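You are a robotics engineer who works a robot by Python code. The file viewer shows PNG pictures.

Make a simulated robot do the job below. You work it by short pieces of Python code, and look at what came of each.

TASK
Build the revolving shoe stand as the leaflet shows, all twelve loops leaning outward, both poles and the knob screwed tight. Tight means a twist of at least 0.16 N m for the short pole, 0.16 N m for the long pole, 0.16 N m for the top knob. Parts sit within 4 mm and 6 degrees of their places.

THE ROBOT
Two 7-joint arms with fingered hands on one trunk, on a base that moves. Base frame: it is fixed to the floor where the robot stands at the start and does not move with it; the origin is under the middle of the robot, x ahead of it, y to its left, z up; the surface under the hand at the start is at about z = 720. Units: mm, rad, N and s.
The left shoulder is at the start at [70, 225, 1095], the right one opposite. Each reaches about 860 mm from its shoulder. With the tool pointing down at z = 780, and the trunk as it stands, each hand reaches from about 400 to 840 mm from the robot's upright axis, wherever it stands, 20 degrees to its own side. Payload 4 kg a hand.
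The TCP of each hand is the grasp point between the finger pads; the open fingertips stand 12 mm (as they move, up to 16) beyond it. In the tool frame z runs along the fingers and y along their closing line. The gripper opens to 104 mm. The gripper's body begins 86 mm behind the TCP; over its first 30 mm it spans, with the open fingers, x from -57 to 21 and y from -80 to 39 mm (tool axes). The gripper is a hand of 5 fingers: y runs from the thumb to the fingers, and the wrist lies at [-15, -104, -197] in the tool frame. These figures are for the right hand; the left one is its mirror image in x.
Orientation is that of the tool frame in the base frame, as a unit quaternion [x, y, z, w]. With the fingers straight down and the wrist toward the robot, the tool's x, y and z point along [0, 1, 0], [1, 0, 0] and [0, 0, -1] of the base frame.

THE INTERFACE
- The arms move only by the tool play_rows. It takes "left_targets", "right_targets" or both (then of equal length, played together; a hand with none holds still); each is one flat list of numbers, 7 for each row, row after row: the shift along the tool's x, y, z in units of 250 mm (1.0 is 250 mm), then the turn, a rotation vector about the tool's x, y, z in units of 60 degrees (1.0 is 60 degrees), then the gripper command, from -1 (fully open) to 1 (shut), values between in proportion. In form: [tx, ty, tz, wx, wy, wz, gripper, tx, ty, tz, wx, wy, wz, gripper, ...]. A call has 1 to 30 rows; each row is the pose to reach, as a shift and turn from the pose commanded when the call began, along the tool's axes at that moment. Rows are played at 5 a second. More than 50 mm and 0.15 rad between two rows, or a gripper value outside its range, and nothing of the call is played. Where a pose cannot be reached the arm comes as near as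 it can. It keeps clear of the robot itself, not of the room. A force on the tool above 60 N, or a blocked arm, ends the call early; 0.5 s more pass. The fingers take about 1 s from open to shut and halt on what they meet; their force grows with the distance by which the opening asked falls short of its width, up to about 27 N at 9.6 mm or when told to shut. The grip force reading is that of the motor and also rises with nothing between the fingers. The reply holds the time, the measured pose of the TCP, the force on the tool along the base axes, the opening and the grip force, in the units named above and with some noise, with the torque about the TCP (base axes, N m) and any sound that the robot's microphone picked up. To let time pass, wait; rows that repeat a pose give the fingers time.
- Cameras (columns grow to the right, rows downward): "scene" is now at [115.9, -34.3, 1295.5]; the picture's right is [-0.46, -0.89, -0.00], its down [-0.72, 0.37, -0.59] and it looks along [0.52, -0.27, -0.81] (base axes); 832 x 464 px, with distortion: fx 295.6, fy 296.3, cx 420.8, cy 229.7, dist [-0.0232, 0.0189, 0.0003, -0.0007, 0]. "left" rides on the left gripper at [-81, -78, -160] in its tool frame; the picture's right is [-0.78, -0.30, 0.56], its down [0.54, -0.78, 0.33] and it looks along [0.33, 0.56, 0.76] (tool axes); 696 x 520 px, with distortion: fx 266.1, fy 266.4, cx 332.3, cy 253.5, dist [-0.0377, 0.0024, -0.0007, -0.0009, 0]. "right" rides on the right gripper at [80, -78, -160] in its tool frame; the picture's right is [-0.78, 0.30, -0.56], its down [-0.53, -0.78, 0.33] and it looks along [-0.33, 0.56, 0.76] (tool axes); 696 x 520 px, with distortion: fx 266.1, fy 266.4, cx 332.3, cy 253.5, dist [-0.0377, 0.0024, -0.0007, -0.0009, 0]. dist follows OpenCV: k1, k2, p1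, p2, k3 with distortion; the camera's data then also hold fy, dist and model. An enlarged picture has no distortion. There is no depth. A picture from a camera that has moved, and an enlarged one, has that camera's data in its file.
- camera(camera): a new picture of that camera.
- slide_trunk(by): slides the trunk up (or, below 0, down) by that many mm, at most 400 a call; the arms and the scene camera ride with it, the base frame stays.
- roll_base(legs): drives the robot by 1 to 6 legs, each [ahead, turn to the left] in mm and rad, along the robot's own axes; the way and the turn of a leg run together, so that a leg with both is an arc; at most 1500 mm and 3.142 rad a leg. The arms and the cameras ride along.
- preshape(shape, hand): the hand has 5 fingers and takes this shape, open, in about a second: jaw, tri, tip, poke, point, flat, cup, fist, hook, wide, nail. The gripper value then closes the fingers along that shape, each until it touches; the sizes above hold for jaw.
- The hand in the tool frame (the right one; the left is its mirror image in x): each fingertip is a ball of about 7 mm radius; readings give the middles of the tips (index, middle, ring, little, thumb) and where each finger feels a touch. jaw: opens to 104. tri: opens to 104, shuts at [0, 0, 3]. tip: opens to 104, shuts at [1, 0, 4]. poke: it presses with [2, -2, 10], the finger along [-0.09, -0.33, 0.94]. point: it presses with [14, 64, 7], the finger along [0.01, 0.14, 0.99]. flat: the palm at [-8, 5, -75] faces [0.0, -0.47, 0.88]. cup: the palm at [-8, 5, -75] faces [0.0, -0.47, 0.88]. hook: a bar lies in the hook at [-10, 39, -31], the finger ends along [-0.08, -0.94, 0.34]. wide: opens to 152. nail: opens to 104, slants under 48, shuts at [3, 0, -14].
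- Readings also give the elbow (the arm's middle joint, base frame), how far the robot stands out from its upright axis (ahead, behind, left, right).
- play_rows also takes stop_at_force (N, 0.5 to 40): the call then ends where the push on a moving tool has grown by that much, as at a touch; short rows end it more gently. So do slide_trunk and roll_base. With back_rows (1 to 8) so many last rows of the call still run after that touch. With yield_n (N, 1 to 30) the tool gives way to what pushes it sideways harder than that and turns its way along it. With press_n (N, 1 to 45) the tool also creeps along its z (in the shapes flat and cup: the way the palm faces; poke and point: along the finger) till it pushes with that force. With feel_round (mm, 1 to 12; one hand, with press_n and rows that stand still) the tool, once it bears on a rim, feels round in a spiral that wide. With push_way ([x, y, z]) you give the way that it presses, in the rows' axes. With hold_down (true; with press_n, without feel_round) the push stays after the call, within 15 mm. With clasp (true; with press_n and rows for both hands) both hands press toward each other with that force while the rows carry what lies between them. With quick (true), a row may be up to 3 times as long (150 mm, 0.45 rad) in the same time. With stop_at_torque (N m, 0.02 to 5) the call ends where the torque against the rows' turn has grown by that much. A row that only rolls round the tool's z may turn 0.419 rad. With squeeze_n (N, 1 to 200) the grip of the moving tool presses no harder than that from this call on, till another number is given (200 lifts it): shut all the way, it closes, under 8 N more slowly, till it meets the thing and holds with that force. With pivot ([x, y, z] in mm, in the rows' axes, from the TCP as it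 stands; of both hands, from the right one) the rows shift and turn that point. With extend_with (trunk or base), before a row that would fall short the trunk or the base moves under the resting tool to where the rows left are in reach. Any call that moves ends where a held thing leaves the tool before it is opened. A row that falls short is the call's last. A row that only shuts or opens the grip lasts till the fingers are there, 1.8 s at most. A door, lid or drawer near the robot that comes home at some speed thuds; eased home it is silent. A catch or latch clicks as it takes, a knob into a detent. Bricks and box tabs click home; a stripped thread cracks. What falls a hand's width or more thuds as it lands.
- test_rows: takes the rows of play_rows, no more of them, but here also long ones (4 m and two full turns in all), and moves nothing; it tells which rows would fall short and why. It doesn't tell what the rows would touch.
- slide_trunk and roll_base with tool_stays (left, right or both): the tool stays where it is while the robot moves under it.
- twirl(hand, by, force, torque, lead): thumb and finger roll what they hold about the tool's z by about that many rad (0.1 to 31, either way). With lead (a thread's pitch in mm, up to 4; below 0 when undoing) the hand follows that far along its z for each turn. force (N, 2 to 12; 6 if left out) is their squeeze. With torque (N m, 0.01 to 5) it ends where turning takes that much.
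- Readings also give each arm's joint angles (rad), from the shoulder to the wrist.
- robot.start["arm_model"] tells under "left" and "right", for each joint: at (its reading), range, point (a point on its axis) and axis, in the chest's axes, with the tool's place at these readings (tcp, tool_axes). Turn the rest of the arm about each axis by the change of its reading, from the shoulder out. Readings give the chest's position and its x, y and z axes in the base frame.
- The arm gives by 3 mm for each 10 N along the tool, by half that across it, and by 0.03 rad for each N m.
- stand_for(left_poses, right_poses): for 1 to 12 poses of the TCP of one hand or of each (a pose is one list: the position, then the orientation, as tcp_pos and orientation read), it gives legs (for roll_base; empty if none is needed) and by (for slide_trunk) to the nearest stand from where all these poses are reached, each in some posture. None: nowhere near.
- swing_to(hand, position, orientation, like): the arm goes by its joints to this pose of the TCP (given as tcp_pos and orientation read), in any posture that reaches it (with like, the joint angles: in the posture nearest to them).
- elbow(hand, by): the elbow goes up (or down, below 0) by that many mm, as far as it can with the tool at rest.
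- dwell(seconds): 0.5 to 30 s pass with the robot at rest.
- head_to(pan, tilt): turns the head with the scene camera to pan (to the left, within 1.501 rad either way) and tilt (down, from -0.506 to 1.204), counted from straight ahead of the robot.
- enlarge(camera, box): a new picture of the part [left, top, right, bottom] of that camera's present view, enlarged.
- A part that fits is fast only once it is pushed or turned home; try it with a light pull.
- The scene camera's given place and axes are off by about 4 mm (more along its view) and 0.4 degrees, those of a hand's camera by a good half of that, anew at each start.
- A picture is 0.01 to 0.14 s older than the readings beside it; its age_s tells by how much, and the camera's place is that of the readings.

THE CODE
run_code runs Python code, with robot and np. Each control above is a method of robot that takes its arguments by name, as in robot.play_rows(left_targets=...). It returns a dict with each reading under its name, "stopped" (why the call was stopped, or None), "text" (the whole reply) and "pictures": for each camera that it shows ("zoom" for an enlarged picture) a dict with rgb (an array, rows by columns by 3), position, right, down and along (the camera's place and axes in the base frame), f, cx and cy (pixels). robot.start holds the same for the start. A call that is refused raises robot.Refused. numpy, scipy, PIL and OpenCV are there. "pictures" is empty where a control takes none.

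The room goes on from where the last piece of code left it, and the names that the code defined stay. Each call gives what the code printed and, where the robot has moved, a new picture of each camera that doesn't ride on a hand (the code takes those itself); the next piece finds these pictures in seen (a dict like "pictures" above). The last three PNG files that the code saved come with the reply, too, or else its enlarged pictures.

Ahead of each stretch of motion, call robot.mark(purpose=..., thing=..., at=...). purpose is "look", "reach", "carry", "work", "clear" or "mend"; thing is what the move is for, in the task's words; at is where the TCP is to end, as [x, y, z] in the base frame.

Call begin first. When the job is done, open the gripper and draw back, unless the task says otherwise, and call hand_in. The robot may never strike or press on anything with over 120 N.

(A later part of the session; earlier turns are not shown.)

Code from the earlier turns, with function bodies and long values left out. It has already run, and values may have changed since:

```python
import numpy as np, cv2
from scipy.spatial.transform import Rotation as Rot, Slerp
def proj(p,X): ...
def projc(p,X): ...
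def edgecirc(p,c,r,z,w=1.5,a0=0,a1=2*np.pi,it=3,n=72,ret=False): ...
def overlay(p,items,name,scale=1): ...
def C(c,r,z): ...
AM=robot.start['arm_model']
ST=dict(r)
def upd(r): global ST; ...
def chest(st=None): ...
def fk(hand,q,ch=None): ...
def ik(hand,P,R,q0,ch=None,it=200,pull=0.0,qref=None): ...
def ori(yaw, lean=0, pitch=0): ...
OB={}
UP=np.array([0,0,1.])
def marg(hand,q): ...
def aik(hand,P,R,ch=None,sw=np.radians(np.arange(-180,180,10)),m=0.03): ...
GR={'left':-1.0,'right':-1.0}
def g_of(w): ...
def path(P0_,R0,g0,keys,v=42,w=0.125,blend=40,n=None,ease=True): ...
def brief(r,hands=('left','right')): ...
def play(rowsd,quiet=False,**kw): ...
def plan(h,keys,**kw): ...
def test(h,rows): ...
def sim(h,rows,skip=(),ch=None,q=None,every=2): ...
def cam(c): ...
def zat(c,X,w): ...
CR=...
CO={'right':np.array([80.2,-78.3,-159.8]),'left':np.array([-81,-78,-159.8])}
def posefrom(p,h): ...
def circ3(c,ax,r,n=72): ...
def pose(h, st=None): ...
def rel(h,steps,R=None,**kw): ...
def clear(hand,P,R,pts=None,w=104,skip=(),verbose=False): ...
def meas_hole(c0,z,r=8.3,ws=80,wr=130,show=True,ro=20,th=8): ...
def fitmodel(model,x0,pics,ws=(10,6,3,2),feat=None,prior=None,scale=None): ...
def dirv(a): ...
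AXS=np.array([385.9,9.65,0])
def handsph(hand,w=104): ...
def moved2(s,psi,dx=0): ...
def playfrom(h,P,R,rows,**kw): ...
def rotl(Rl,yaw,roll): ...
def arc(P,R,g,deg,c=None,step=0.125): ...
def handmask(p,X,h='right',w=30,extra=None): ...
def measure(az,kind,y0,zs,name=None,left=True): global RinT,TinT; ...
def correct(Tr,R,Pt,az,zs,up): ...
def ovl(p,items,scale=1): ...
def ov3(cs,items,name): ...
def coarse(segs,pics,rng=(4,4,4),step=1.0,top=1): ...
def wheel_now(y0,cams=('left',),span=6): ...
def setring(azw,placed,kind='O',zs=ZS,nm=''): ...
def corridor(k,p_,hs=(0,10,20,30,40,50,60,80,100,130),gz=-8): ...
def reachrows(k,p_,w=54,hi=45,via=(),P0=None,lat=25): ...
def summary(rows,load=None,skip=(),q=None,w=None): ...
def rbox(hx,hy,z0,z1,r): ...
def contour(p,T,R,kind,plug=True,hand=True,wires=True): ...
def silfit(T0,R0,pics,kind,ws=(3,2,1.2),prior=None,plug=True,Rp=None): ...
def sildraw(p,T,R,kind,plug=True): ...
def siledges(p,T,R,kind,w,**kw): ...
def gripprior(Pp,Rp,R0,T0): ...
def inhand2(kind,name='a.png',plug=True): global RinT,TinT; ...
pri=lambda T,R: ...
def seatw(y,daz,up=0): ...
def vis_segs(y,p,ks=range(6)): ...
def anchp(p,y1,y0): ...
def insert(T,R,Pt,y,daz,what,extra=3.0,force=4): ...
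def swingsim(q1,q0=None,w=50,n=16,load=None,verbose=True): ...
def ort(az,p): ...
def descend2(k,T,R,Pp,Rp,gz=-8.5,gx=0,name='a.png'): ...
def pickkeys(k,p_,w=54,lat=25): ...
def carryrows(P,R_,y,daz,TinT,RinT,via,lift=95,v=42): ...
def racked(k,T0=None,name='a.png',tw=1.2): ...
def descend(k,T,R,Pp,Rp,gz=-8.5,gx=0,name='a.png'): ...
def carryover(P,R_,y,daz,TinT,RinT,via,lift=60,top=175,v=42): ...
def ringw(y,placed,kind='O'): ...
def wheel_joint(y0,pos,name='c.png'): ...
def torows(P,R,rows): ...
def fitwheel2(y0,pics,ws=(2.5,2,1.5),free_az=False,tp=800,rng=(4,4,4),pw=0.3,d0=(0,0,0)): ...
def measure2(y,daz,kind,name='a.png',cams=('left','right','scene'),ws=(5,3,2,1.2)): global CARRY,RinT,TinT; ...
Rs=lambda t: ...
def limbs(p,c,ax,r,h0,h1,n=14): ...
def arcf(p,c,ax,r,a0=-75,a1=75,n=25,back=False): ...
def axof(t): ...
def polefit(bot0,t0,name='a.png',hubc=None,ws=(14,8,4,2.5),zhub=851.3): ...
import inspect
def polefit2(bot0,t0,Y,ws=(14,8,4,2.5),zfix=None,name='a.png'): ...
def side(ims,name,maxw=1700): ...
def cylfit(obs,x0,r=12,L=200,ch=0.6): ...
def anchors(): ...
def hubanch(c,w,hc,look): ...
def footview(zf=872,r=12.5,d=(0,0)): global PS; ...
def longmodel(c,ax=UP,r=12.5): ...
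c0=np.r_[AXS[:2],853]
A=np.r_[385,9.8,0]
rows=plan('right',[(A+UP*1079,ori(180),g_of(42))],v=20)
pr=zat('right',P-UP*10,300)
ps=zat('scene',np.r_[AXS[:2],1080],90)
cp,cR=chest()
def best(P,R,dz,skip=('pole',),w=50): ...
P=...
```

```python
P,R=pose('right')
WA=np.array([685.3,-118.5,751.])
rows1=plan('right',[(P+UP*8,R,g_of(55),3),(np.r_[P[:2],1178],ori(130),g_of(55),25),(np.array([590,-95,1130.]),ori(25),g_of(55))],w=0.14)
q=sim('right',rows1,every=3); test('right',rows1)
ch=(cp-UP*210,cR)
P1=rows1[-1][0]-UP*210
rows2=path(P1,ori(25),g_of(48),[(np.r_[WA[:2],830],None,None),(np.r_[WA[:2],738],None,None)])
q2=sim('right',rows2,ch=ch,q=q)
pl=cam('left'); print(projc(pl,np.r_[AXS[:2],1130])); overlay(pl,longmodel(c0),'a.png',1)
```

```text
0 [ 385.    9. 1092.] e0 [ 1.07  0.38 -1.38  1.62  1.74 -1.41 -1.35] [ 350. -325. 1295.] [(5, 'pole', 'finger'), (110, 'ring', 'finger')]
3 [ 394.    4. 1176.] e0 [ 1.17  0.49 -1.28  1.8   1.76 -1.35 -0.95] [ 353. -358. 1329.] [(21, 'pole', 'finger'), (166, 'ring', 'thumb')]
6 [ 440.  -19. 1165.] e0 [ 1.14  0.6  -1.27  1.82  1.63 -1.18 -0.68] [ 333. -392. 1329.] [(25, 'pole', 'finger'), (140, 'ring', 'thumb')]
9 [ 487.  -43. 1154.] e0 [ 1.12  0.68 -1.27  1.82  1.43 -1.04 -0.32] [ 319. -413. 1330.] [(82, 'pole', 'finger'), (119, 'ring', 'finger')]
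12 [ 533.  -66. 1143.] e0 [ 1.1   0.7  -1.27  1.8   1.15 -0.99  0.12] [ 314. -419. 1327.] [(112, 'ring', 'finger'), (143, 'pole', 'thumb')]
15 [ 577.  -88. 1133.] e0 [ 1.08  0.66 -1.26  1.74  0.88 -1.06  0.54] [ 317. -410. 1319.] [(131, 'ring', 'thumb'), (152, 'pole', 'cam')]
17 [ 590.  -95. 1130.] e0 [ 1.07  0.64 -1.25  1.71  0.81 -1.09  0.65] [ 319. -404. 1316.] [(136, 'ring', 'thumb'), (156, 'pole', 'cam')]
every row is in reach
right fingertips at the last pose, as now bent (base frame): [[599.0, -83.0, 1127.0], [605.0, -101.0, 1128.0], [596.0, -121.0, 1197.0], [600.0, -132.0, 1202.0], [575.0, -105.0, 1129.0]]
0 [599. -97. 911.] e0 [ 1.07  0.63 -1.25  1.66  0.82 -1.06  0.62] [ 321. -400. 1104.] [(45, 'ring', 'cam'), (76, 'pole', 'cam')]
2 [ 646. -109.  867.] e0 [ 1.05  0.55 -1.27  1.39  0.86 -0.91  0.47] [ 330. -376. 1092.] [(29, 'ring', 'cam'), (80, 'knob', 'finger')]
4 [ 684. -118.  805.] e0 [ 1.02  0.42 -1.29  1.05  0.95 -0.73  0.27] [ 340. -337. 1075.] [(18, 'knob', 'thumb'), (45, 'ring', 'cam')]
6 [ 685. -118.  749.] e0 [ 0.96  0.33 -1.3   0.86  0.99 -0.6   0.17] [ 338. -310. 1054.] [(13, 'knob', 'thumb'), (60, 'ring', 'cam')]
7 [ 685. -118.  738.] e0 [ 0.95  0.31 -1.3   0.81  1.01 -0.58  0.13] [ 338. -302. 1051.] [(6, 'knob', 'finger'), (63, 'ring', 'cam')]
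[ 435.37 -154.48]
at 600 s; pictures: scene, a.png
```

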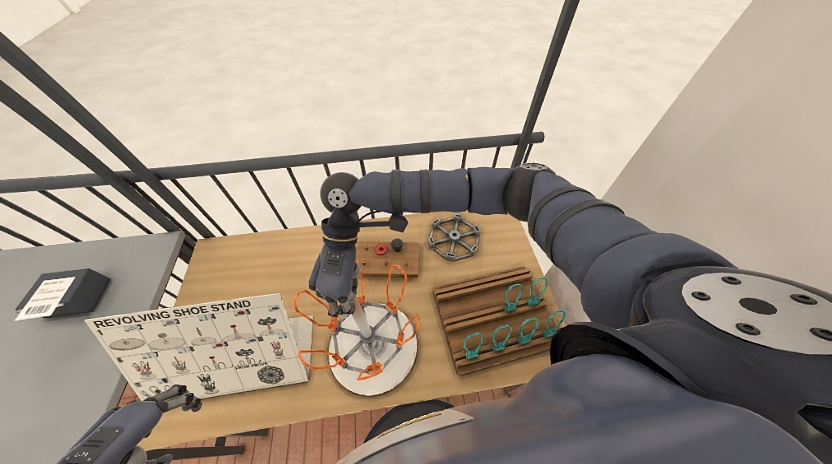

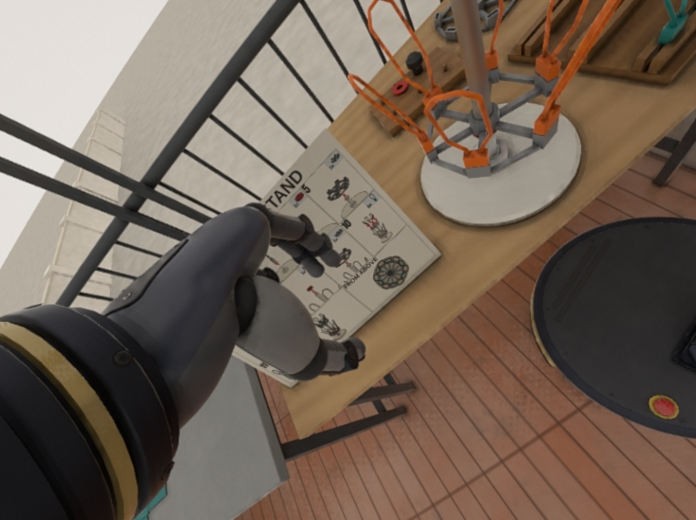

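```python
qL=np.array(ST['left_joint angles']); PL,RL=pose('left'); print(qL,PL,RL)
def camof(h,P,R):
    A=R@CR[h]; p=dict(cam(h) if False else CAMP[h]); p['position']=P+R@CO[h]; p['right'],p['down'],p['along']=A.T; return p
CAMP={'left':pl,'right':cam('right')}
top=np.r_[AXS[:2],1126.]
tg=np.vstack([top+dirv(a)*100 for a in range(0,360,60)]+[top+dirv(a)*115+UP*100 for a in (100,140,180)]+[top])
rng=np.random.default_rng(0); res=[]
S=handsph('left',60)
for it in range(6000):
    q=qL+rng.normal(0,0.35,7)
    if marg('left',q)<0.25: continue
    P,R,pts,ax=fk('left',q); p=camof('left',P,R); o=p['position']
    d=o-top; hd=np.linalg.norm(d[:2]); az=np.degrees(np.arctan2(d[1],d[0]))
    if not(240<d[2]<300 and 290<hd<380 and 112<az<135): continue
    ok=True
    for dz,T in((0,tg),(210,tg[[0,1,2,3,4,5,9]])):
        X=T+UP*dz
        if ((X-o)@p['along']<50).any(): ok=False;break
        uv=proj(p,X)
        if uv[:,0].min()<40 or uv[:,0].max()>656 or uv[:,1].min()<30 or uv[:,1].max()>490: ok=False;break
        Cc=S[S[:,4]!=4,:3]@R.T+P; D=X-o; L=np.linalg.norm(D,axis=1); D/=L[:,None]; t=D@(Cc-o).T; d2=((Cc-o)**2).sum(1)[None]-t**2
        if ((d2<(S[S[:,4]!=4,3]+6)[None]**2)&(t>0)).any(): ok=False;break
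    if not ok: continue
    Cc=S[:,:3]@R.T+P; dmin=(np.linalg.norm(Cc[:,:2]-AXS[:2],axis=1)-S[:,3]).min()
    res.append((np.linalg.norm(q-qL),round(dmin),q,P,o,proj(p,top),proj(p,top+UP*210)))
res.sort(key=lambda r:r[0]); print(len(res))
for r_ in res[:8]: print(*r_)
```

```text
[ 1.19  1.75 -2.08  2.33 -2.77  0.34 -2.38] [ 287.03  336.79 1050.28] [[ 0.46  0.89 -0.  ]
 [ 0.89 -0.46 -0.  ]
 [-0.01 -0.   -1.  ]]
0
at 600 s; pictures: none, as the robot has not moved
```

```python
def okview(P,R,sets):
    p=camof('left',P,R); o=p['position']; m=999
    for X in sets:
        if ((X-o)@p['along']<50).any(): return -999
        uv=proj(p,X); m=min(m,uv[:,0].min(),696-uv[:,0].max(),uv[:,1].min(),520-uv[:,1].max())
        Cc=S[S[:,4]!=4,:3]@R.T+P; D=X-o; L=np.linalg.norm(D,axis=1); D/=L[:,None]; t=D@(Cc-o).T; d2=((Cc-o)**2).sum(1)[None]-t**2
        if ((d2<(S[S[:,4]!=4,3]+4)[None]**2)&(t>0)).any(): return -500
    return m
sets=[tg,tg[[0,1,2,3,4,5,9]]+UP*210]
res=[]
for it in range(2500):
    az=rng.uniform(112,135); hd=rng.uniform(310,380); o=top+dirv(az)*hd+UP*rng.uniform(240,290)
    R=Rot.from_rotvec(rng.normal(0,0.5,3)).as_matrix()@RL; P=o-R@CO['left']
    m=okview(P,R,sets)
    if m<25: continue
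    rows=path(PL,RL,0,[(P,R,0)],n=8,ease=False); q=qL.copy(); mm=9; em=0
    for p_,r_,g_ in rows:
        q,e,er,pts=ik('left',p_,r_,q,it=40); mm=min(mm,marg('left',q)); em=max(em,e)
    Cc=S[:,:3]@R.T+P; dmin=(np.linalg.norm(Cc[:,:2]-AXS[:2],axis=1)-S[:,3]).min()
    if em<1: res.append((round(np.linalg.norm(q-qL),2),round(mm,2),round(dmin),round(m),q,P,o,pts[3],R))
res.sort(key=lambda r:r[0]); print(len(res))
for r_ in res[:10]: print(*r_[:-1])
```

```text
45
1.32 0.08 211 51 [ 0.77  1.96 -1.28  2.44 -2.25 -0.43 -2.44] [ 369.93  248.61 1309.89] [ 201.53  312.71 1385.48] [  -8.37  537.42 1523.08]
1.38 0.11 240 40 [ 0.7   2.   -1.33  2.41 -2.17 -0.48 -2.36] [ 361.94  271.91 1286.01] [ 202.57  329.22 1383.46] [  -9.95  533.6  1535.12]
1.47 0.1 197 31 [ 0.75  1.9  -1.28  2.41 -2.18 -0.64 -2.41] [ 371.71  228.91 1347.  ] [ 204.19  317.97 1393.77] [   7.01  544.02 1509.23]
1.61 0.03 223 41 [ 0.56  2.07 -1.08  2.48 -2.01 -0.37 -2.39] [ 364.45  256.3  1306.9 ] [ 209.9   305.64 1415.82] [  -4.45  523.5  1566.63]
1.83 0.03 196 69 [ 1.36  1.88 -1.73  2.46 -1.06  0.48 -2.85] [ 306.75  221.56 1241.44] [ 258.38  302.15 1412.75] [ -17.9   545.38 1455.03]
1.92 0.1 186 126 [ 0.17  2.02 -0.85  2.41 -2.24 -0.55 -2.41] [ 344.29  225.73 1274.19] [ 201.33  310.89 1376.62] [  53.74  530.38 1569.56]
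1.97 0.14 206 55 [ 0.16  1.97 -0.72  2.33 -2.25 -0.46 -2.49] [ 391.3   248.33 1277.48] [ 232.59  317.3  1368.23] [  59.09  535.22 1557.92]
1.98 0.04 221 86 [ 0.04  2.06 -1.07  2.47 -2.01 -0.57 -2.18] [ 286.04  238.38 1219.96] [ 193.69  320.8  1371.15] [  67.13  525.57 1581.  ]
2.01 0.04 210 94 [ 0.15  2.15 -0.86  2.47 -1.99 -0.48 -2.38] [ 340.67  244.9  1270.  ] [ 209.53  304.47 1402.04] [  51.74  510.2  1609.36]
2.02 0.05 101 32 [ 0.23  1.67 -0.53  2.42 -2.72 -0.51 -2.26] [ 352.52  138.52 1353.  ] [ 217.18  277.34 1377.42] [  74.1   555.52 1467.66]
at 600 s; pictures: none, as the robot has not moved
```

```python
res=[]
for it in range(6000):
    az=rng.uniform(85,130); hd=rng.uniform(330,430); o=top+dirv(az)*hd+UP*rng.uniform(220,290)
    R=Rot.from_rotvec(rng.normal(0,0.55,3)).as_matrix()@RL; P=o-R@CO['left']
    m=okview(P,R,sets)
    if m<30: continue
    rows=path(PL,RL,0,[(P,R,0)],n=6,ease=False); q=qL.copy(); mm=9; em=0
    for p_,r_,g_ in rows:
        q,e,er,pts=ik('left',p_,r_,q,it=30); mm=min(mm,marg('left',q)); em=max(em,e)
    Cc=S[:,:3]@R.T+P; dmin=(np.linalg.norm(Cc[:,:2]-AXS[:2],axis=1)-S[:,3]).min()
    if em<1 and mm>0.12 and dmin>215: res.append((round(np.linalg.norm(q-qL),2),round(mm,2),round(dmin),round(m),round(az),round(hd),q,P,o,pts[3],clear('left',P-UP*210,R,pts-UP*210,60)[0],R))
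res.sort(key=lambda r:r[0]); print(len(res))
for r_ in res[:12]: print(*r_[:-1])
```

```text
28
1.24 0.12 271 35 126 422 [ 1.27  2.13 -1.96  2.39 -2.42 -0.78 -2.41] [ 322.55  295.18 1319.79] [ 137.85  351.18 1350.35] [ -92.6   512.94 1481.58] (160, 'ring', 'thumb')
1.44 0.19 276 43 120 417 [ 0.81  1.98 -1.61  2.29 -2.21 -0.82 -2.33] [ 348.89  300.61 1293.92] [ 177.77  370.62 1357.16] [ -18.99  536.13 1517.37] (154, 'ring', 'thumb')
1.54 0.15 265 71 120 420 [ 0.63  2.09 -1.29  2.3  -2.43 -0.75 -2.47] [ 349.29  305.34 1303.56] [ 176.15  373.82 1362.83] [ -18.47  521.73 1562.  ] (164, 'ring', 'finger')
1.57 0.13 263 46 120 394 [ 0.56  2.12 -1.24  2.38 -2.22 -0.62 -2.34] [ 351.13  296.75 1299.48] [ 188.12  350.96 1392.59] [ -13.98  516.57 1576.68] (160, 'ring', 'thumb')
1.61 0.13 260 66 121 409 [ 0.67  2.1  -1.36  2.38 -2.18 -0.81 -2.27] [ 346.67  286.77 1343.1 ] [ 176.79  360.98 1404.87] [ -26.48  520.06 1560.16] (160, 'ring', 'thumb')
1.68 0.13 260 94 121 416 [ 0.51  2.18 -1.21  2.36 -2.33 -0.78 -2.38] [ 335.28  296.98 1315.9 ] [ 168.61  364.47 1392.38] [ -16.33  506.24 1595.64] (166, 'ring', 'finger')
1.69 0.12 241 93 120 428 [ 0.62  2.13 -1.17  2.31 -2.54 -0.89 -2.53] [ 337.37  282.54 1345.7 ] [ 170.4   379.83 1374.59] [ -23.26  515.11 1573.94] (171, 'ring', 'finger')
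1.72 0.2 256 48 116 398 [ 0.44  1.9  -1.24  2.25 -2.16 -0.78 -2.2 ] [ 368.12  281.34 1278.93] [ 214.22  368.44 1362.05] [  31.13  544.29 1523.32] (132, 'ring', 'thumb')
1.74 0.14 247 68 117 408 [ 0.48  2.08 -1.    2.27 -2.49 -0.73 -2.54] [ 374.77  294.01 1324.  ] [ 203.    374.57 1370.75] [   5.41  521.59 1575.97] (165, 'ring', 'finger')
1.75 0.15 244 77 119 410 [ 0.54  2.1  -1.15  2.33 -2.3  -0.86 -2.34] [ 352.28  279.15 1353.24] [ 184.57  366.41 1402.63] [  -8.06  519.01 1574.81] (164, 'ring', 'thumb')
1.84 0.14 223 71 122 420 [ 0.53  2.1  -1.15  2.35 -2.39 -1.01 -2.35] [ 321.86  253.29 1370.01] [ 166.02  367.44 1399.45] [  -5.69  519.66 1574.68] (156, 'ring', 'thumb')
1.9 0.14 222 32 120 416 [ 0.52  2.07 -1.08  2.33 -2.35 -1.04 -2.31] [ 333.09  252.31 1391.33] [ 178.38  370.21 1409.92] [  -0.85  522.97 1569.81] (166, 'ring', 'thumb')
at 600 s; pictures: none, as the robot has not moved
```

```python
PLn,RLn=res[1][7],res[1][-1]
rowsL=plan('left',[(PLn,RLn,None)],n=len(rows1)+1)
P,R=pose('right')
rows1=[(P,R,g_of(45))]+path(P,R,g_of(45),[(P+UP*8,R,g_of(55),3),(np.r_[P[:2],1180],ori(130),g_of(55),25),(np.array([610,-100,1130.]),ori(22),g_of(55))],w=0.14)
rowsL=plan('left',[(PLn,RLn,None)],n=len(rows1))
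test('left',rowsL); sim('left',rowsL,every=6)
robot.mark(purpose='reach',thing='red washer',at=[685,-118,738])
r=play({'right':rows1,'left':rowsL})
```

```text
every row is in reach
left fingertips at the last pose, as now bent (base frame): [[371.0, 291.0, 1322.0], [381.0, 302.0, 1312.0], [332.0, 358.0, 1302.0], [335.0, 370.0, 1296.0], [325.0, 297.0, 1268.0]]
0 [ 288.  336. 1055.] e0 [ 1.18  1.76 -2.07  2.32 -2.75  0.31 -2.4 ] [  17.  553. 1449.] [(168, 'ring', 'finger'), (216, 'leaflet', 'finger')]
6 [ 308.  325. 1133.] e0 [ 0.86  1.91 -1.71  2.32 -2.48 -0.15 -2.48] [  -9.  543. 1499.] [(193, 'ring', 'finger'), (242, 'leaflet', 'finger')]
12 [ 329.  312. 1215.] e0 [ 0.85  1.99 -1.67  2.29 -2.42 -0.53 -2.33] [ -25.  535. 1515.] [(241, 'ring', 'thumb'), (284, 'pole', 'finger')]
18 [ 348.  301. 1290.] e0 [ 0.95  1.98 -1.71  2.29 -2.28 -0.77 -2.28] [ -31.  535. 1505.] [(280, 'ring', 'thumb'), (301, 'pole', 'thumb')]
19 [ 349.  301. 1294.] e0 [ 0.95  1.98 -1.71  2.29 -2.27 -0.78 -2.28] [ -31.  535. 1504.] [(282, 'ring', 'thumb'), (301, 'pole', 'thumb')]
  ! left joints allow a turn about the tool's z of: [1.047, -0.524]
  ! right joints allow a turn about the tool's z of: [2.618, -2.094]
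right t 604.7 [ 609.45 -101.93 1130.83] yaw 21.5 z [0.004, 0.001, -1.0] F [-0.3, -0.3, 0.0] T [-0.02, 0.01, -0.01] w 55.5 f 0.0 
    q [1.079, 0.621, -1.229, 1.653, 0.796, -1.105, 0.667] elb [323.7, -398.0, 1314.0] chest [-0.6, -0.4, 1441.0]
    right joints allow a turn about the tool's z of [2.618, -2.094]
left t 604.7 [ 349.23  299.87 1295.48] yaw -0.0 z [0.453, -0.761, -0.464] F [0.3, 0.4, 0.4] T [0.04, 0.04, -0.04] w 56.1 f 0.1 
    q [0.979, 1.991, -1.721, 2.304, -2.279, -0.757, -2.265] elb [-37.0, 533.6, 1503.0] chest [-0.6, -0.4, 1441.0]
    left joints allow a turn about the tool's z of [1.047, -0.524]
at 605 s; pictures: scene
```

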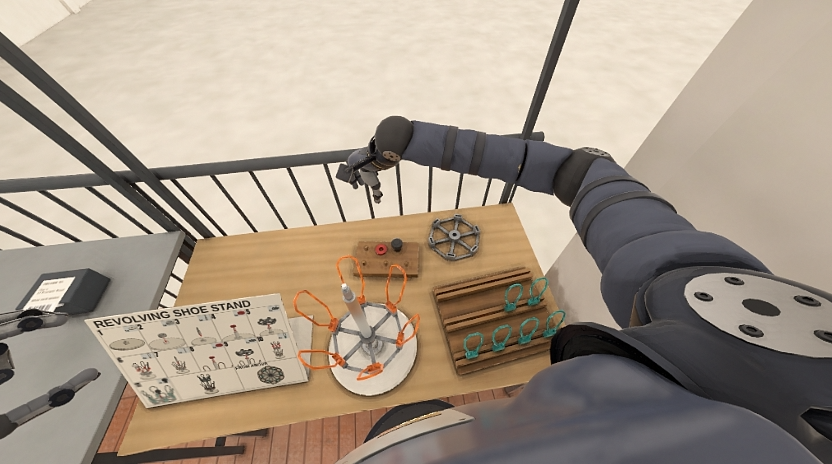

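```python
for h in('right','left'):
    P,R=pose(h); pts=fk(h,ST[h+'_joint angles'])[2]
    print(h,[clear(h,P-UP*d,R,pts-UP*d,104)[:2] for d in(100,160,210)])
ps=zat('scene',np.r_[AXS[:2],1110],40); pl=zat('left',np.r_[AXS[:2],1110],60); pr=zat('right',WA,90)
side([ovl(ps,longmodel(c0)),ovl(pl,longmodel(c0))],'a.png')
side([ovl(pr,[C(WA,20,751),C(WA,8.3,751)]),ovl(zat('scene',WA,40),[C(WA,20,751),C(WA,8.3,751)])],'b.png')
overlay(cam('left'),longmodel(c0),'c.png',1)
```

```text
right [[(85, 'ring', 'thumb'), (105, 'pole', 'cam')], [(78, 'ring', 'thumb'), (85, 'pole', 'cam')], [(48, 'ring', 'cam'), (84, 'pole', 'cam')]]
left [[(197, 'ring', 'thumb'), (274, 'leaflet', 'finger')], [(166, 'ring', 'thumb'), (224, 'leaflet', 'finger')], [(153, 'ring', 'thumb'), (187, 'leaflet', 'finger')]]
at 605 s; pictures: a.png, b.png, c.png
```

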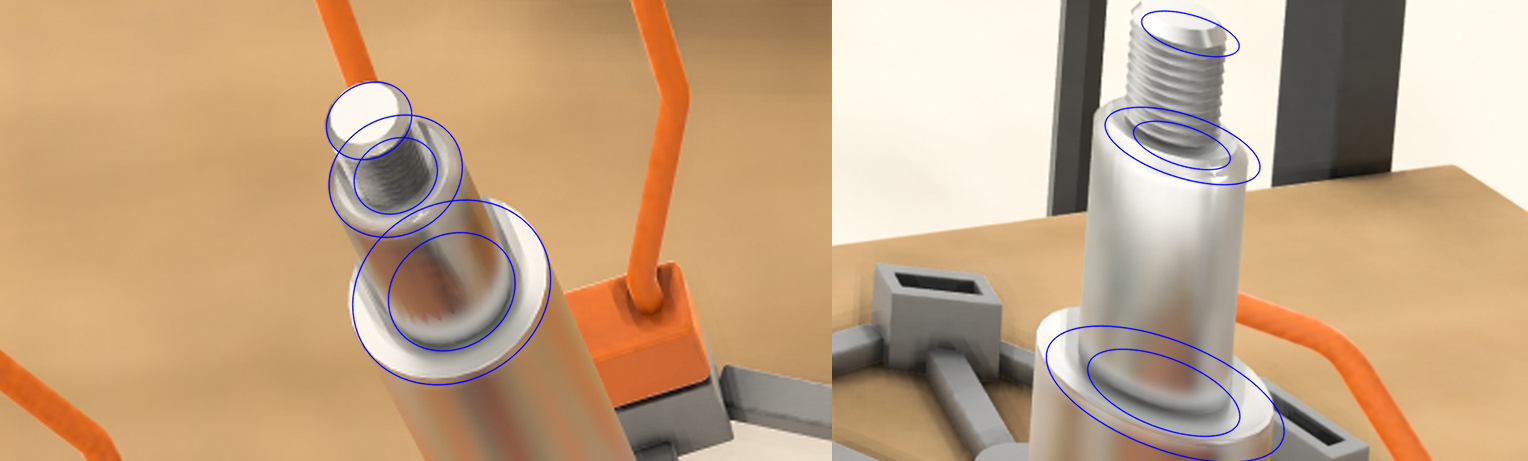

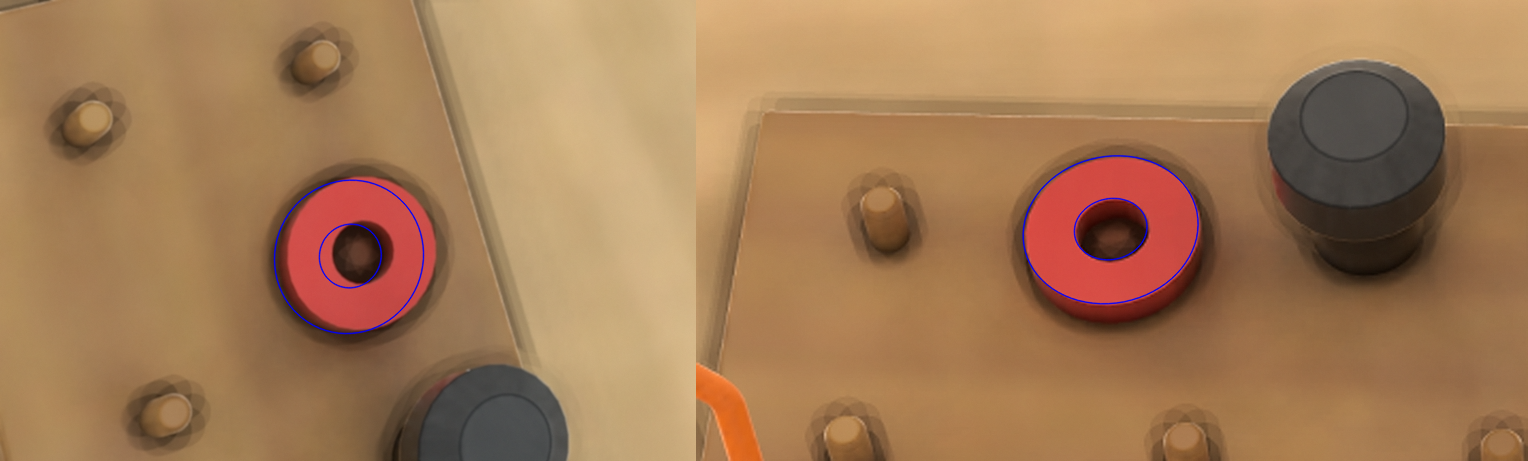

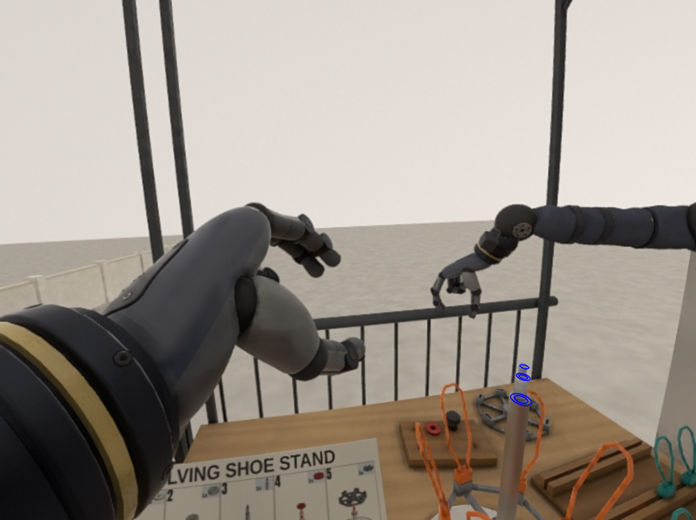

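```python
r=upd(robot.slide_trunk(by=-210)); brief(r,['right'])
r=upd(robot.preshape(shape='nail',hand='right')); GR['right']=-1
rows=plan('right',[(np.r_[WA[:2]+[-4,0],850],ori(22),g_of(60),40),(np.r_[WA[:2],782],ori(22),g_of(48))])
q=sim('right',rows); 
play({'right':rows}); print(ST['right_fingertips'])
X,pr,pb=meas_hole(WA,751,wr=150,ws=50)
side([ovl(pr,[C(X,20,X[2]),C(X,8.3,X[2])]),ovl(pb,[C(X,20,X[2]),C(X,8.3,X[2])])],'a.png')
print(edgecirc(pr,X[:2],20,751,w=2.5))
```

```text
right t 608.1 [ 608.51 -102.27  921.35] yaw 21.6 z [0.002, 0.0, -1.0] F [-0.6, -0.6, -0.2] T [-0.02, 0.03, -0.02] w 55.5 f 0.0 
    q [1.084, 0.623, -1.236, 1.653, 0.799, -1.101, 0.668] elb [324.4, -398.6, 1104.3] chest [-0.7, -0.5, 1231.1]
0 [ 617. -104.  913.] e0 [ 1.08  0.61 -1.24  1.6   0.8  -1.07  0.64] [ 325. -395. 1104.] [(42, 'ring', 'cam'), (92, 'pole', 'cam')]
2 [ 660. -114.  871.] e0 [ 1.06  0.52 -1.26  1.35  0.85 -0.93  0.5 ] [ 335. -370. 1094.] [(37, 'ring', 'cam'), (82, 'knob', 'thumb')]
4 [ 683. -118.  813.] e0 [ 1.02  0.43 -1.28  1.09  0.88 -0.77  0.38] [ 340. -340. 1075.] [(24, 'knob', 'thumb'), (40, 'ring', 'cam')]
6 [ 685. -118.  782.] e0 [ 0.99  0.38 -1.28  0.99  0.89 -0.7   0.34] [ 339. -326. 1064.] [(15, 'knob', 'thumb'), (49, 'ring', 'cam')]
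  ! right joints allow a turn about the tool's z of: [1.396, -0.698]
right t 610.9 [ 685.52 -118.52  781.8 ] yaw 22.0 z [0.003, 0.002, -1.0] F [-0.5, 0.0, -0.6] T [0.04, -0.03, 0.04] w 44.0 f 0.1 
    q [0.976, 0.38, -1.253, 0.995, 0.871, -0.709, 0.319] elb [338.1, -326.9, 1059.5] chest [-0.6, -0.4, 1231.0]
    right joints allow a turn about the tool's z of [1.396, -0.698]
[[0.9, 26.6, -12.5], [-8.5, -4.2, -48.6], [-25.2, -7.5, -56.7], [-36.9, -8.5, -62.5], [1.1, -28.1, -13.0]]
   right [ 684.65 -120.3     8.31] 0.01 72
   scene [ 684.73 -118.68    8.34] 0.06 72
hole [ 682.54 -118.87  754.16] [0.68 0.68]
(array([ 684.63, -120.29,   20.08]), np.float64(0.05104179975901246), 69)
at 611 s; pictures: scene, b.png, a.png
```

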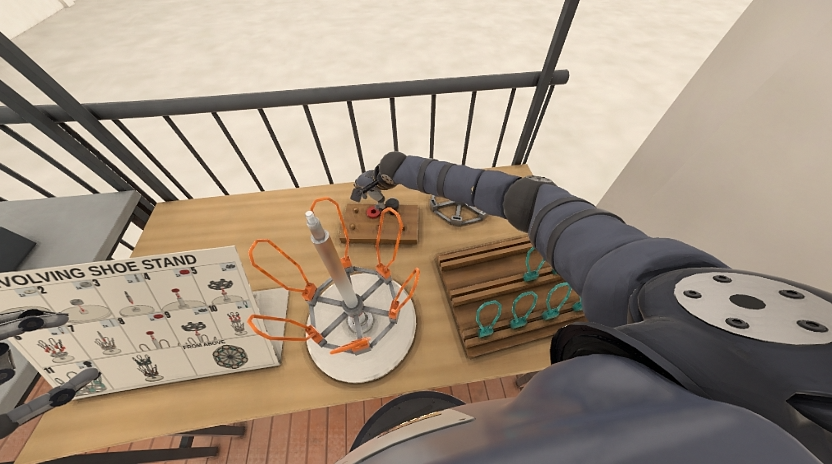

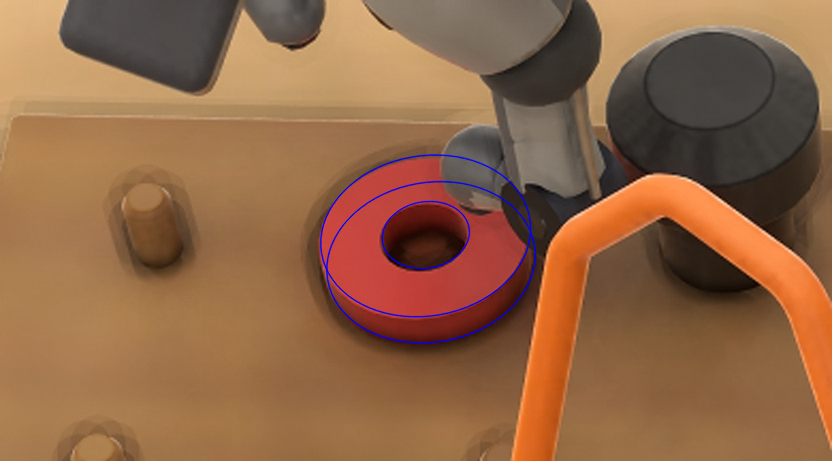

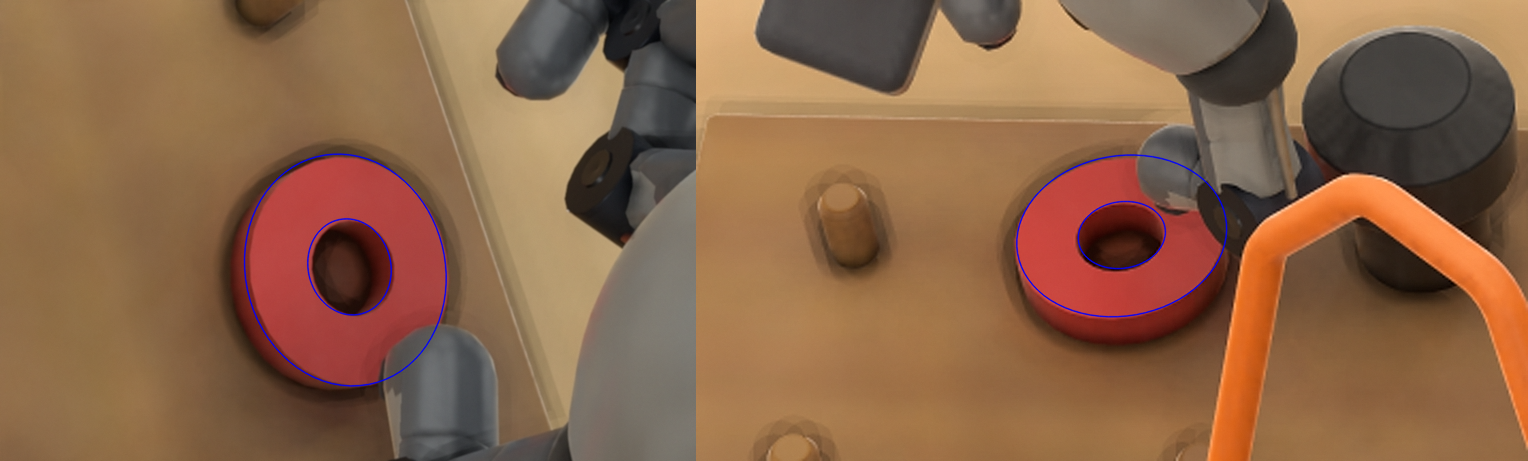

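```python
Pc,Rc=posefrom(cam('right'),'right'); d=np.array([684.65,-120.3,0])-(Pc+Rc@np.array([1.0,-0.75,30])); d[2]=0; print(d,Pc)
g=g_of(51.5)
r=rel('right',[(d*0.7-UP*8,g),(d-UP*18,g),(d-UP*25,g),(d-UP*28,g)]); print(ST['right_fingertips'])
pr=zat('right',WA,170); Pc,Rc=posefrom(cam('right'),'right'); x_=edgecirc(pr,np.array([684.65,-120.3]),8.3,751,w=3)[0]; print(x_,Rc.T@(np.r_[x_[:2],751]-Pc))
side([pr['rgb'],zat('scene',WA,50)['rgb']],'a.png')
```

```text
[ 0.69 -2.23  0.  ] [ 684.98 -118.78  781.99]
  ! right joints allow a turn about the tool's z of: [1.396, -0.175]
right t 612.0 [ 685.85 -121.    754.17] yaw 22.1 z [0.001, 0.002, -1.0] F [0.4, 0.6, 0.1] T [0.0, 0.04, 0.02] w 50.7 f 0.0 
    q [0.962, 0.344, -1.29, 0.895, 0.904, -0.628, 0.283] elb [335.6, -315.9, 1056.1] chest [-0.6, -0.5, 1231.0]
    right joints allow a turn about the tool's z of [1.396, -0.175]
[[0.1, 32.7, -11.6], [-8.9, -4.4, -46.8], [-25.5, -6.8, -54.6], [-38.3, -7.9, -61.8], [-0.5, -33.1, -12.9]]
[ 685.24 -119.7     8.31] [1.18 0.14 2.79]
at 612 s; pictures: scene, a.png
```

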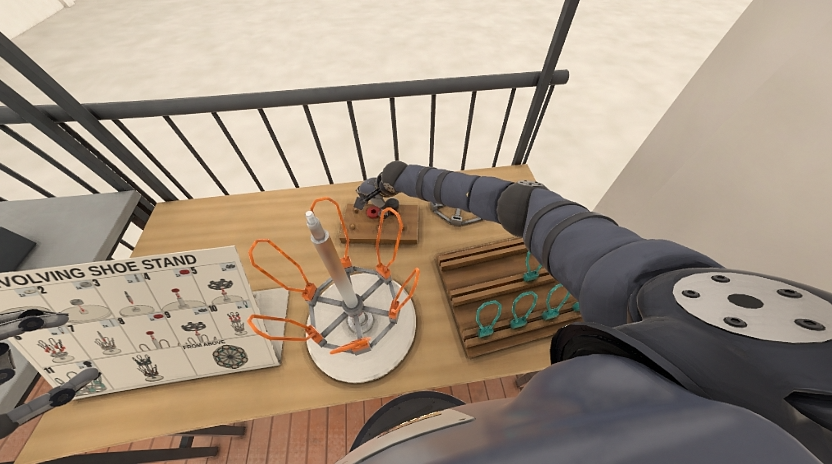

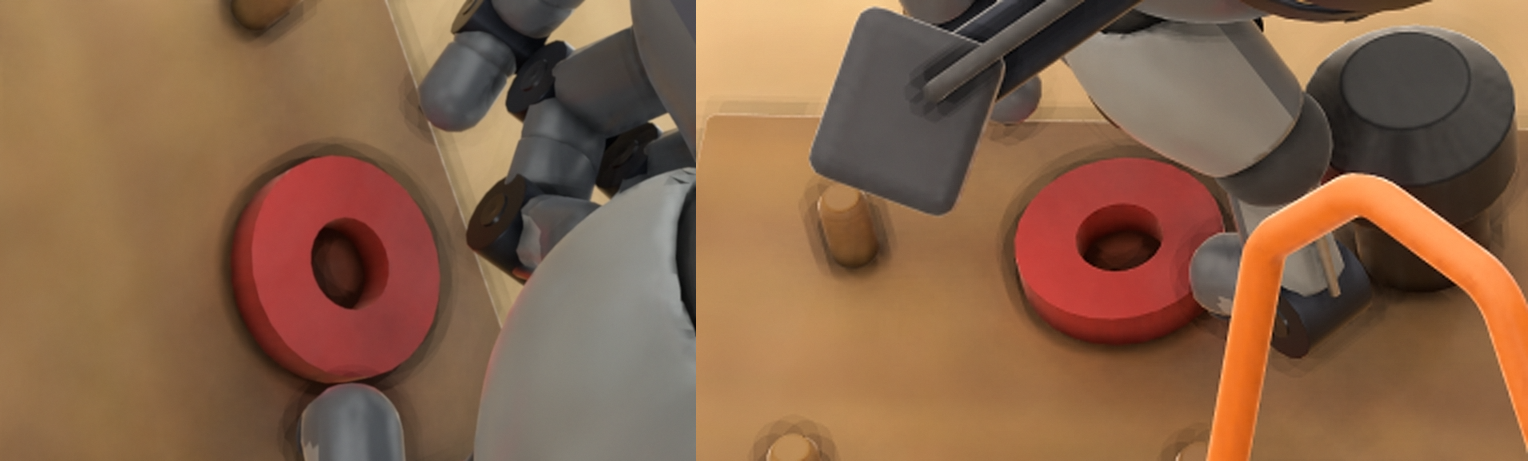

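```python
r=rel('right',[(-UP*h,g) for h in(5,10,13,15.5,17.5,19)],stop_at_force=3)
r=rel('right',[((0,0,0),1)]*2,press_n=3,squeeze_n=6); print(ST['right_fingertips'])
if 30<ST['right_width']<44:
    robot.mark(purpose='carry',thing='red washer',at=[386,9.6,1120])
    r=rel('right',[(UP*h,1) for h in(6,14,24,36)])
P,R=pose('right'); pr=zat('right',P+UP*12,150); side([pr['rgb'],zat('scene',P,50)['rgb']],'a.png')
```

```text
STOPPED: stopped in row 6 (right hand): the force on the tool changed by as much as was asked; the commanded pose now lies on the row's line, as far along as the tool got
  ! right joints allow a turn about the tool's z of: [1.222, 0.0]
  ! stopped in row 6 (right hand): the force on the tool changed by as much as was asked; the commanded pose now lies on the row's line, as far along as the tool got
right t 613.8 [ 685.9  -119.56  740.85] yaw 22.1 z [0.005, 0.002, -1.0] F [0.8, 0.0, 1.8] T [-0.02, -0.04, 0.02] w 51.0 f 0.0 
    q [0.948, 0.316, -1.286, 0.838, 0.915, -0.595, 0.251] elb [338.6, -305.4, 1046.9] chest [-1.0, -0.4, 1231.0]
    right_touch [[3.4, 31.0, -3.4], None, None, None, None]
    right joints allow a turn about the tool's z of [1.222, 0.0]
  ! right joints allow a turn about the tool's z of: [1.222, 0.0]
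right t 615.9 [ 686.9  -119.77  738.91] yaw 22.1 z [0.004, 0.001, -1.0] F [-0.3, -1.4, 4.6] T [0.0, 0.08, -0.01] w 32.7 f 5.9 
    q [0.946, 0.311, -1.285, 0.826, 0.92, -0.59, 0.243] elb [337.8, -302.9, 1047.6] chest [-0.3, -0.1, 1230.8]
    right_mean force [-0.75, 0.14, 3.97]
    right_touch [[1.9, 17.8, -12.1], None, None, None, [-0.8, -19.4, -8.9]]
    right joints allow a turn about the tool's z of [1.222, 0.0]
[[2.9, 23.8, -14.1], [-9.0, -2.8, -56.8], [-24.8, -6.0, -64.0], [-36.0, -5.7, -69.4], [1.8, -25.4, -15.0]]
  ! right joints allow a turn about the tool's z of: [1.396, -0.698]
right t 617.1 [ 686.96 -120.61  774.3 ] yaw 22.1 z [0.006, 0.001, -1.0] F [-0.8, 0.0, -0.3] T [0.04, 0.0, 0.01] w 32.4 f 5.5 
    q [0.974, 0.374, -1.267, 0.967, 0.881, -0.682, 0.311] elb [334.9, -320.5, 1061.1] chest [0.4, 0.1, 1231.4]
    right_touch [[1.8, 18.4, -11.0], None, None, None, [-1.9, -18.6, -9.1]]
    right joints allow a turn about the tool's z of [1.396, -0.698]
at 617 s; pictures: scene, a.png
```

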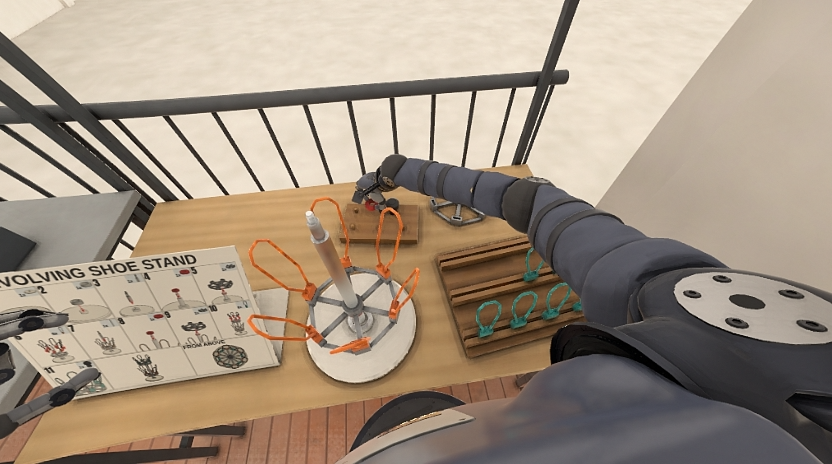

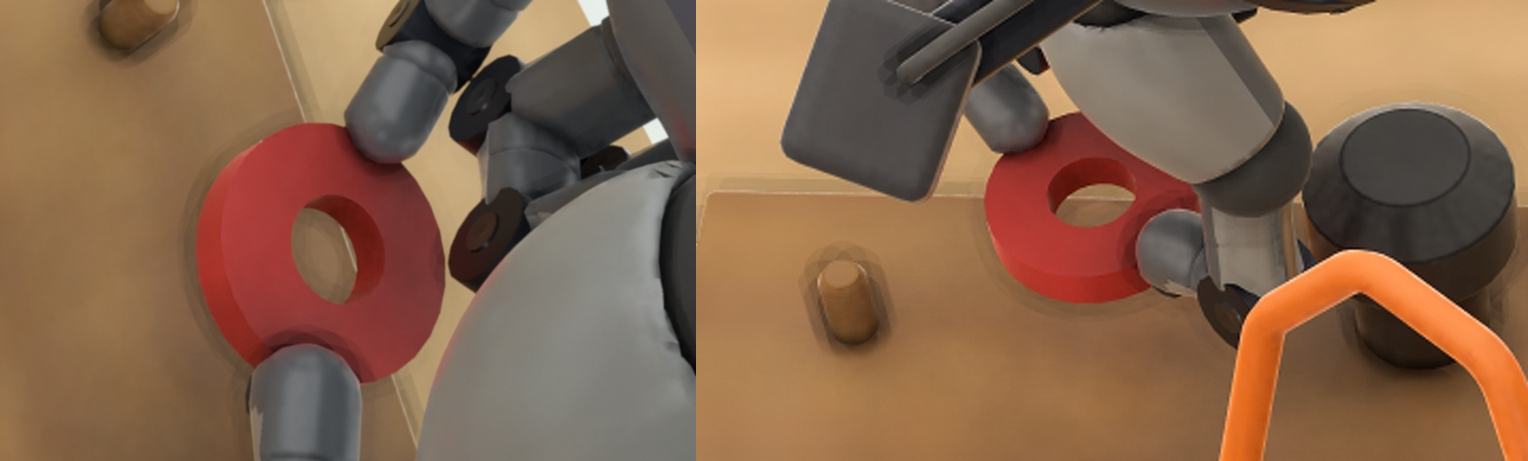

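```python
red=lambda im:(im[...,0:1]-0.5*(im[...,1:2]+im[...,2:3]))
def washmodel(x,p):
    ax=axof(x[3:]); c=x[:3]
    return [circ3(c,ax,8.3),arcf(p,c,ax,20,-60,60),arcf(p,c-ax*8,ax,20,-60,60),arcf(p,c,ax,20,-50,50,back=True),arcf(p,c-ax*8,ax,8.3,-50,50,back=True)]
def washfit(c0,extra=()):
    pr=zat('right',c0,150); Pc,Rc=posefrom(cam('right'),'right')
    x,res,fr=fitmodel(washmodel,np.r_[c0,0,0],[pr],ws=(14,8,4,2.5),scale=[1,1,1,.01,.01])
    print('washer',x[:3].round(2),np.degrees(x[3:]).round(1),round(res,2),round(fr,2),'in tool',(Rc.T@(x[:3]-Pc)).round(2),(Rc.T@axof(x[3:])).round(3)); return x,pr,Pc,Rc
Pc,Rc=posefrom(cam('right'),'right')
xw,pr,Pc,Rc=washfit(Pc+Rc@np.array([2,-0.5,-12.]))
overlay(pr,washmodel(xw,pr),'a.png',1)
WinT=Rc.T@(xw[:3]-Pc); WaT=Rc.T@axof(xw[3:])
```

```text
washer [ 687.46 -119.19  784.72] [-1.8  2.3] 0.28 0.97 in tool [  0.87   0.98 -11.15] [ 0.05 -0.01 -1.  ]
at 617 s; pictures: a.png
```

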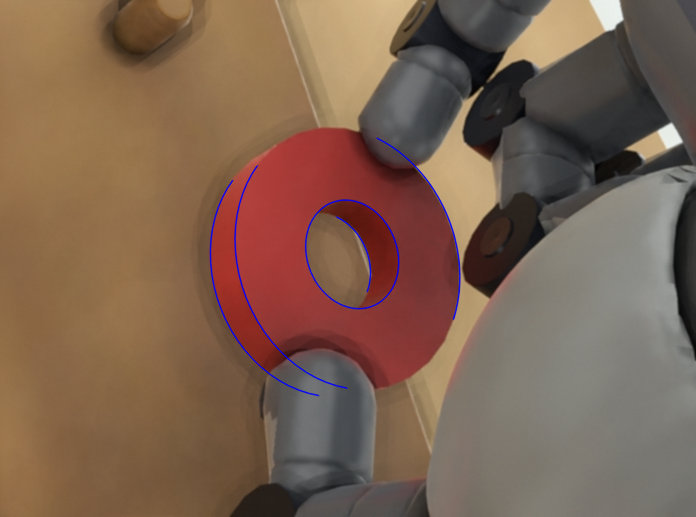

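```python
def level(R,aT):
    a=R@aT; v=np.cross(a,UP); return Rot.from_rotvec(v/np.linalg.norm(v)*np.arcsin(np.linalg.norm(v))).as_matrix()@R
for yw in (5,22,45):
    Rt=level(ori(yw),WaT); Pt=np.r_[AXS[:2],1156]-Rt@WinT
    P,R=pose('right')
    rows=plan('right',[(np.array([675,-118,900.]),R,1,60),(np.array([560,-75,1120.]),None,1,70),(Pt+np.array([25,-12,16]),Rt,1,20),(Pt,Rt,1)],v=34)
    print(yw); q=summary(rows,w=40)
    q=summary([(Pt-UP*30,Rt,1)],q=q[0],w=40,skip=('pole',))
```

```text
5
rows 20 err 0.0 margin 0.03 hand (0, 'pole', 'thumb', 17) load (999,) q [ 1.6   0.3  -1.18  2.25  1.18 -1.98  1.71] elb [ 395. -299. 1248.]
rows 1 err 0.0 margin 0.06 hand (129, 'ring', 'thumb', 0) load (999,) q [ 1.55  0.31 -1.24  2.29  1.11 -1.95  1.73] elb [ 394. -303. 1230.]
22
rows 20 err 0.0 margin 0.16 hand (4, 'pole', 'thumb', 18) load (999,) q [ 1.5   0.37 -1.08  2.28  1.17 -1.85  1.36] elb [ 388. -322. 1218.]
rows 1 err 0.0 margin 0.19 hand (129, 'ring', 'finger', 0) load (999,) q [ 1.44  0.39 -1.14  2.31  1.08 -1.82  1.37] elb [ 385. -328. 1198.]
45
rows 20 err 0.0 margin 0.27 hand (7, 'pole', 'finger', 19) load (999,) q [ 1.45  0.47 -1.03  2.24  1.29 -1.61  0.91] elb [ 375. -356. 1204.]
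rows 1 err 0.0 margin 0.24 hand (129, 'ring', 'thumb', 0) load (999,) q [ 1.38  0.49 -1.08  2.28  1.21 -1.57  0.91] elb [ 370. -361. 1185.]
at 617 s; pictures: none, as the robot has not moved
```

```python
Rt=level(ori(42),WaT); Pt=np.r_[AXS[:2],1158]-Rt@WinT
rows=plan('right',[(np.array([675,-118,900.]),R,1,60),(np.array([560,-75,1120.]),level(ori(30),WaT),1,70),(Pt+np.array([25,-12,16]),Rt,1,20),(Pt,Rt,1)],v=34)
test('right',rows); r=play({'right':rows})
Pc,Rc=posefrom(cam('right'),'right')
xw,pr,Pc,Rc=washfit(Pc+Rc@WinT)
c0=np.r_[AXS[:2],853.5]
ps=zat('scene',np.r_[AXS[:2],1135],70); pl=zat('left',np.r_[AXS[:2],1135],70); pr2=zat('right',np.r_[AXS[:2],1135],190)
side([ovl(ps,longmodel(c0)+washmodel(xw,ps)),ovl(pl,longmodel(c0)+washmodel(xw,pl))],'a.png'); overlay(pr2,longmodel(c0)+washmodel(xw,pr2),'b.png',1)
```

```text
every row is in reach
right fingertips at the last pose, as now bent (base frame): [[403.0, 26.0, 1161.0], [393.0, 0.0, 1206.0], [403.0, -13.0, 1212.0], [410.0, -23.0, 1215.0], [367.0, -6.0, 1163.0]]
  ! right joints allow a turn about the tool's z of: [2.618, -3.665]
right t 621.5 [ 386.39    9.53 1146.63] yaw 42.2 z [-0.042, 0.027, -0.999] F [-0.2, 0.1, -0.1] T [-0.01, 0.01, -0.01] w 31.0 f 5.8 
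    q [1.478, 0.475, -1.065, 2.246, 1.279, -1.602, 0.97] elb [374.1, -351.8, 1217.7] chest [0.6, 1.8, 1234.7]
    right_touch [[0.2, 18.5, -7.5], None, None, None, [-1.6, -18.4, -8.1]]
    right joints allow a turn about the tool's z of [2.618, -3.665]
washer [ 386.38   10.22 1154.41] [-6.2 11.9] 0.31 0.91 in tool [ 1.76  1.21 -8.61] [ 0.27  0.04 -0.96]
at 622 s; pictures: scene, a.png, b.png
```

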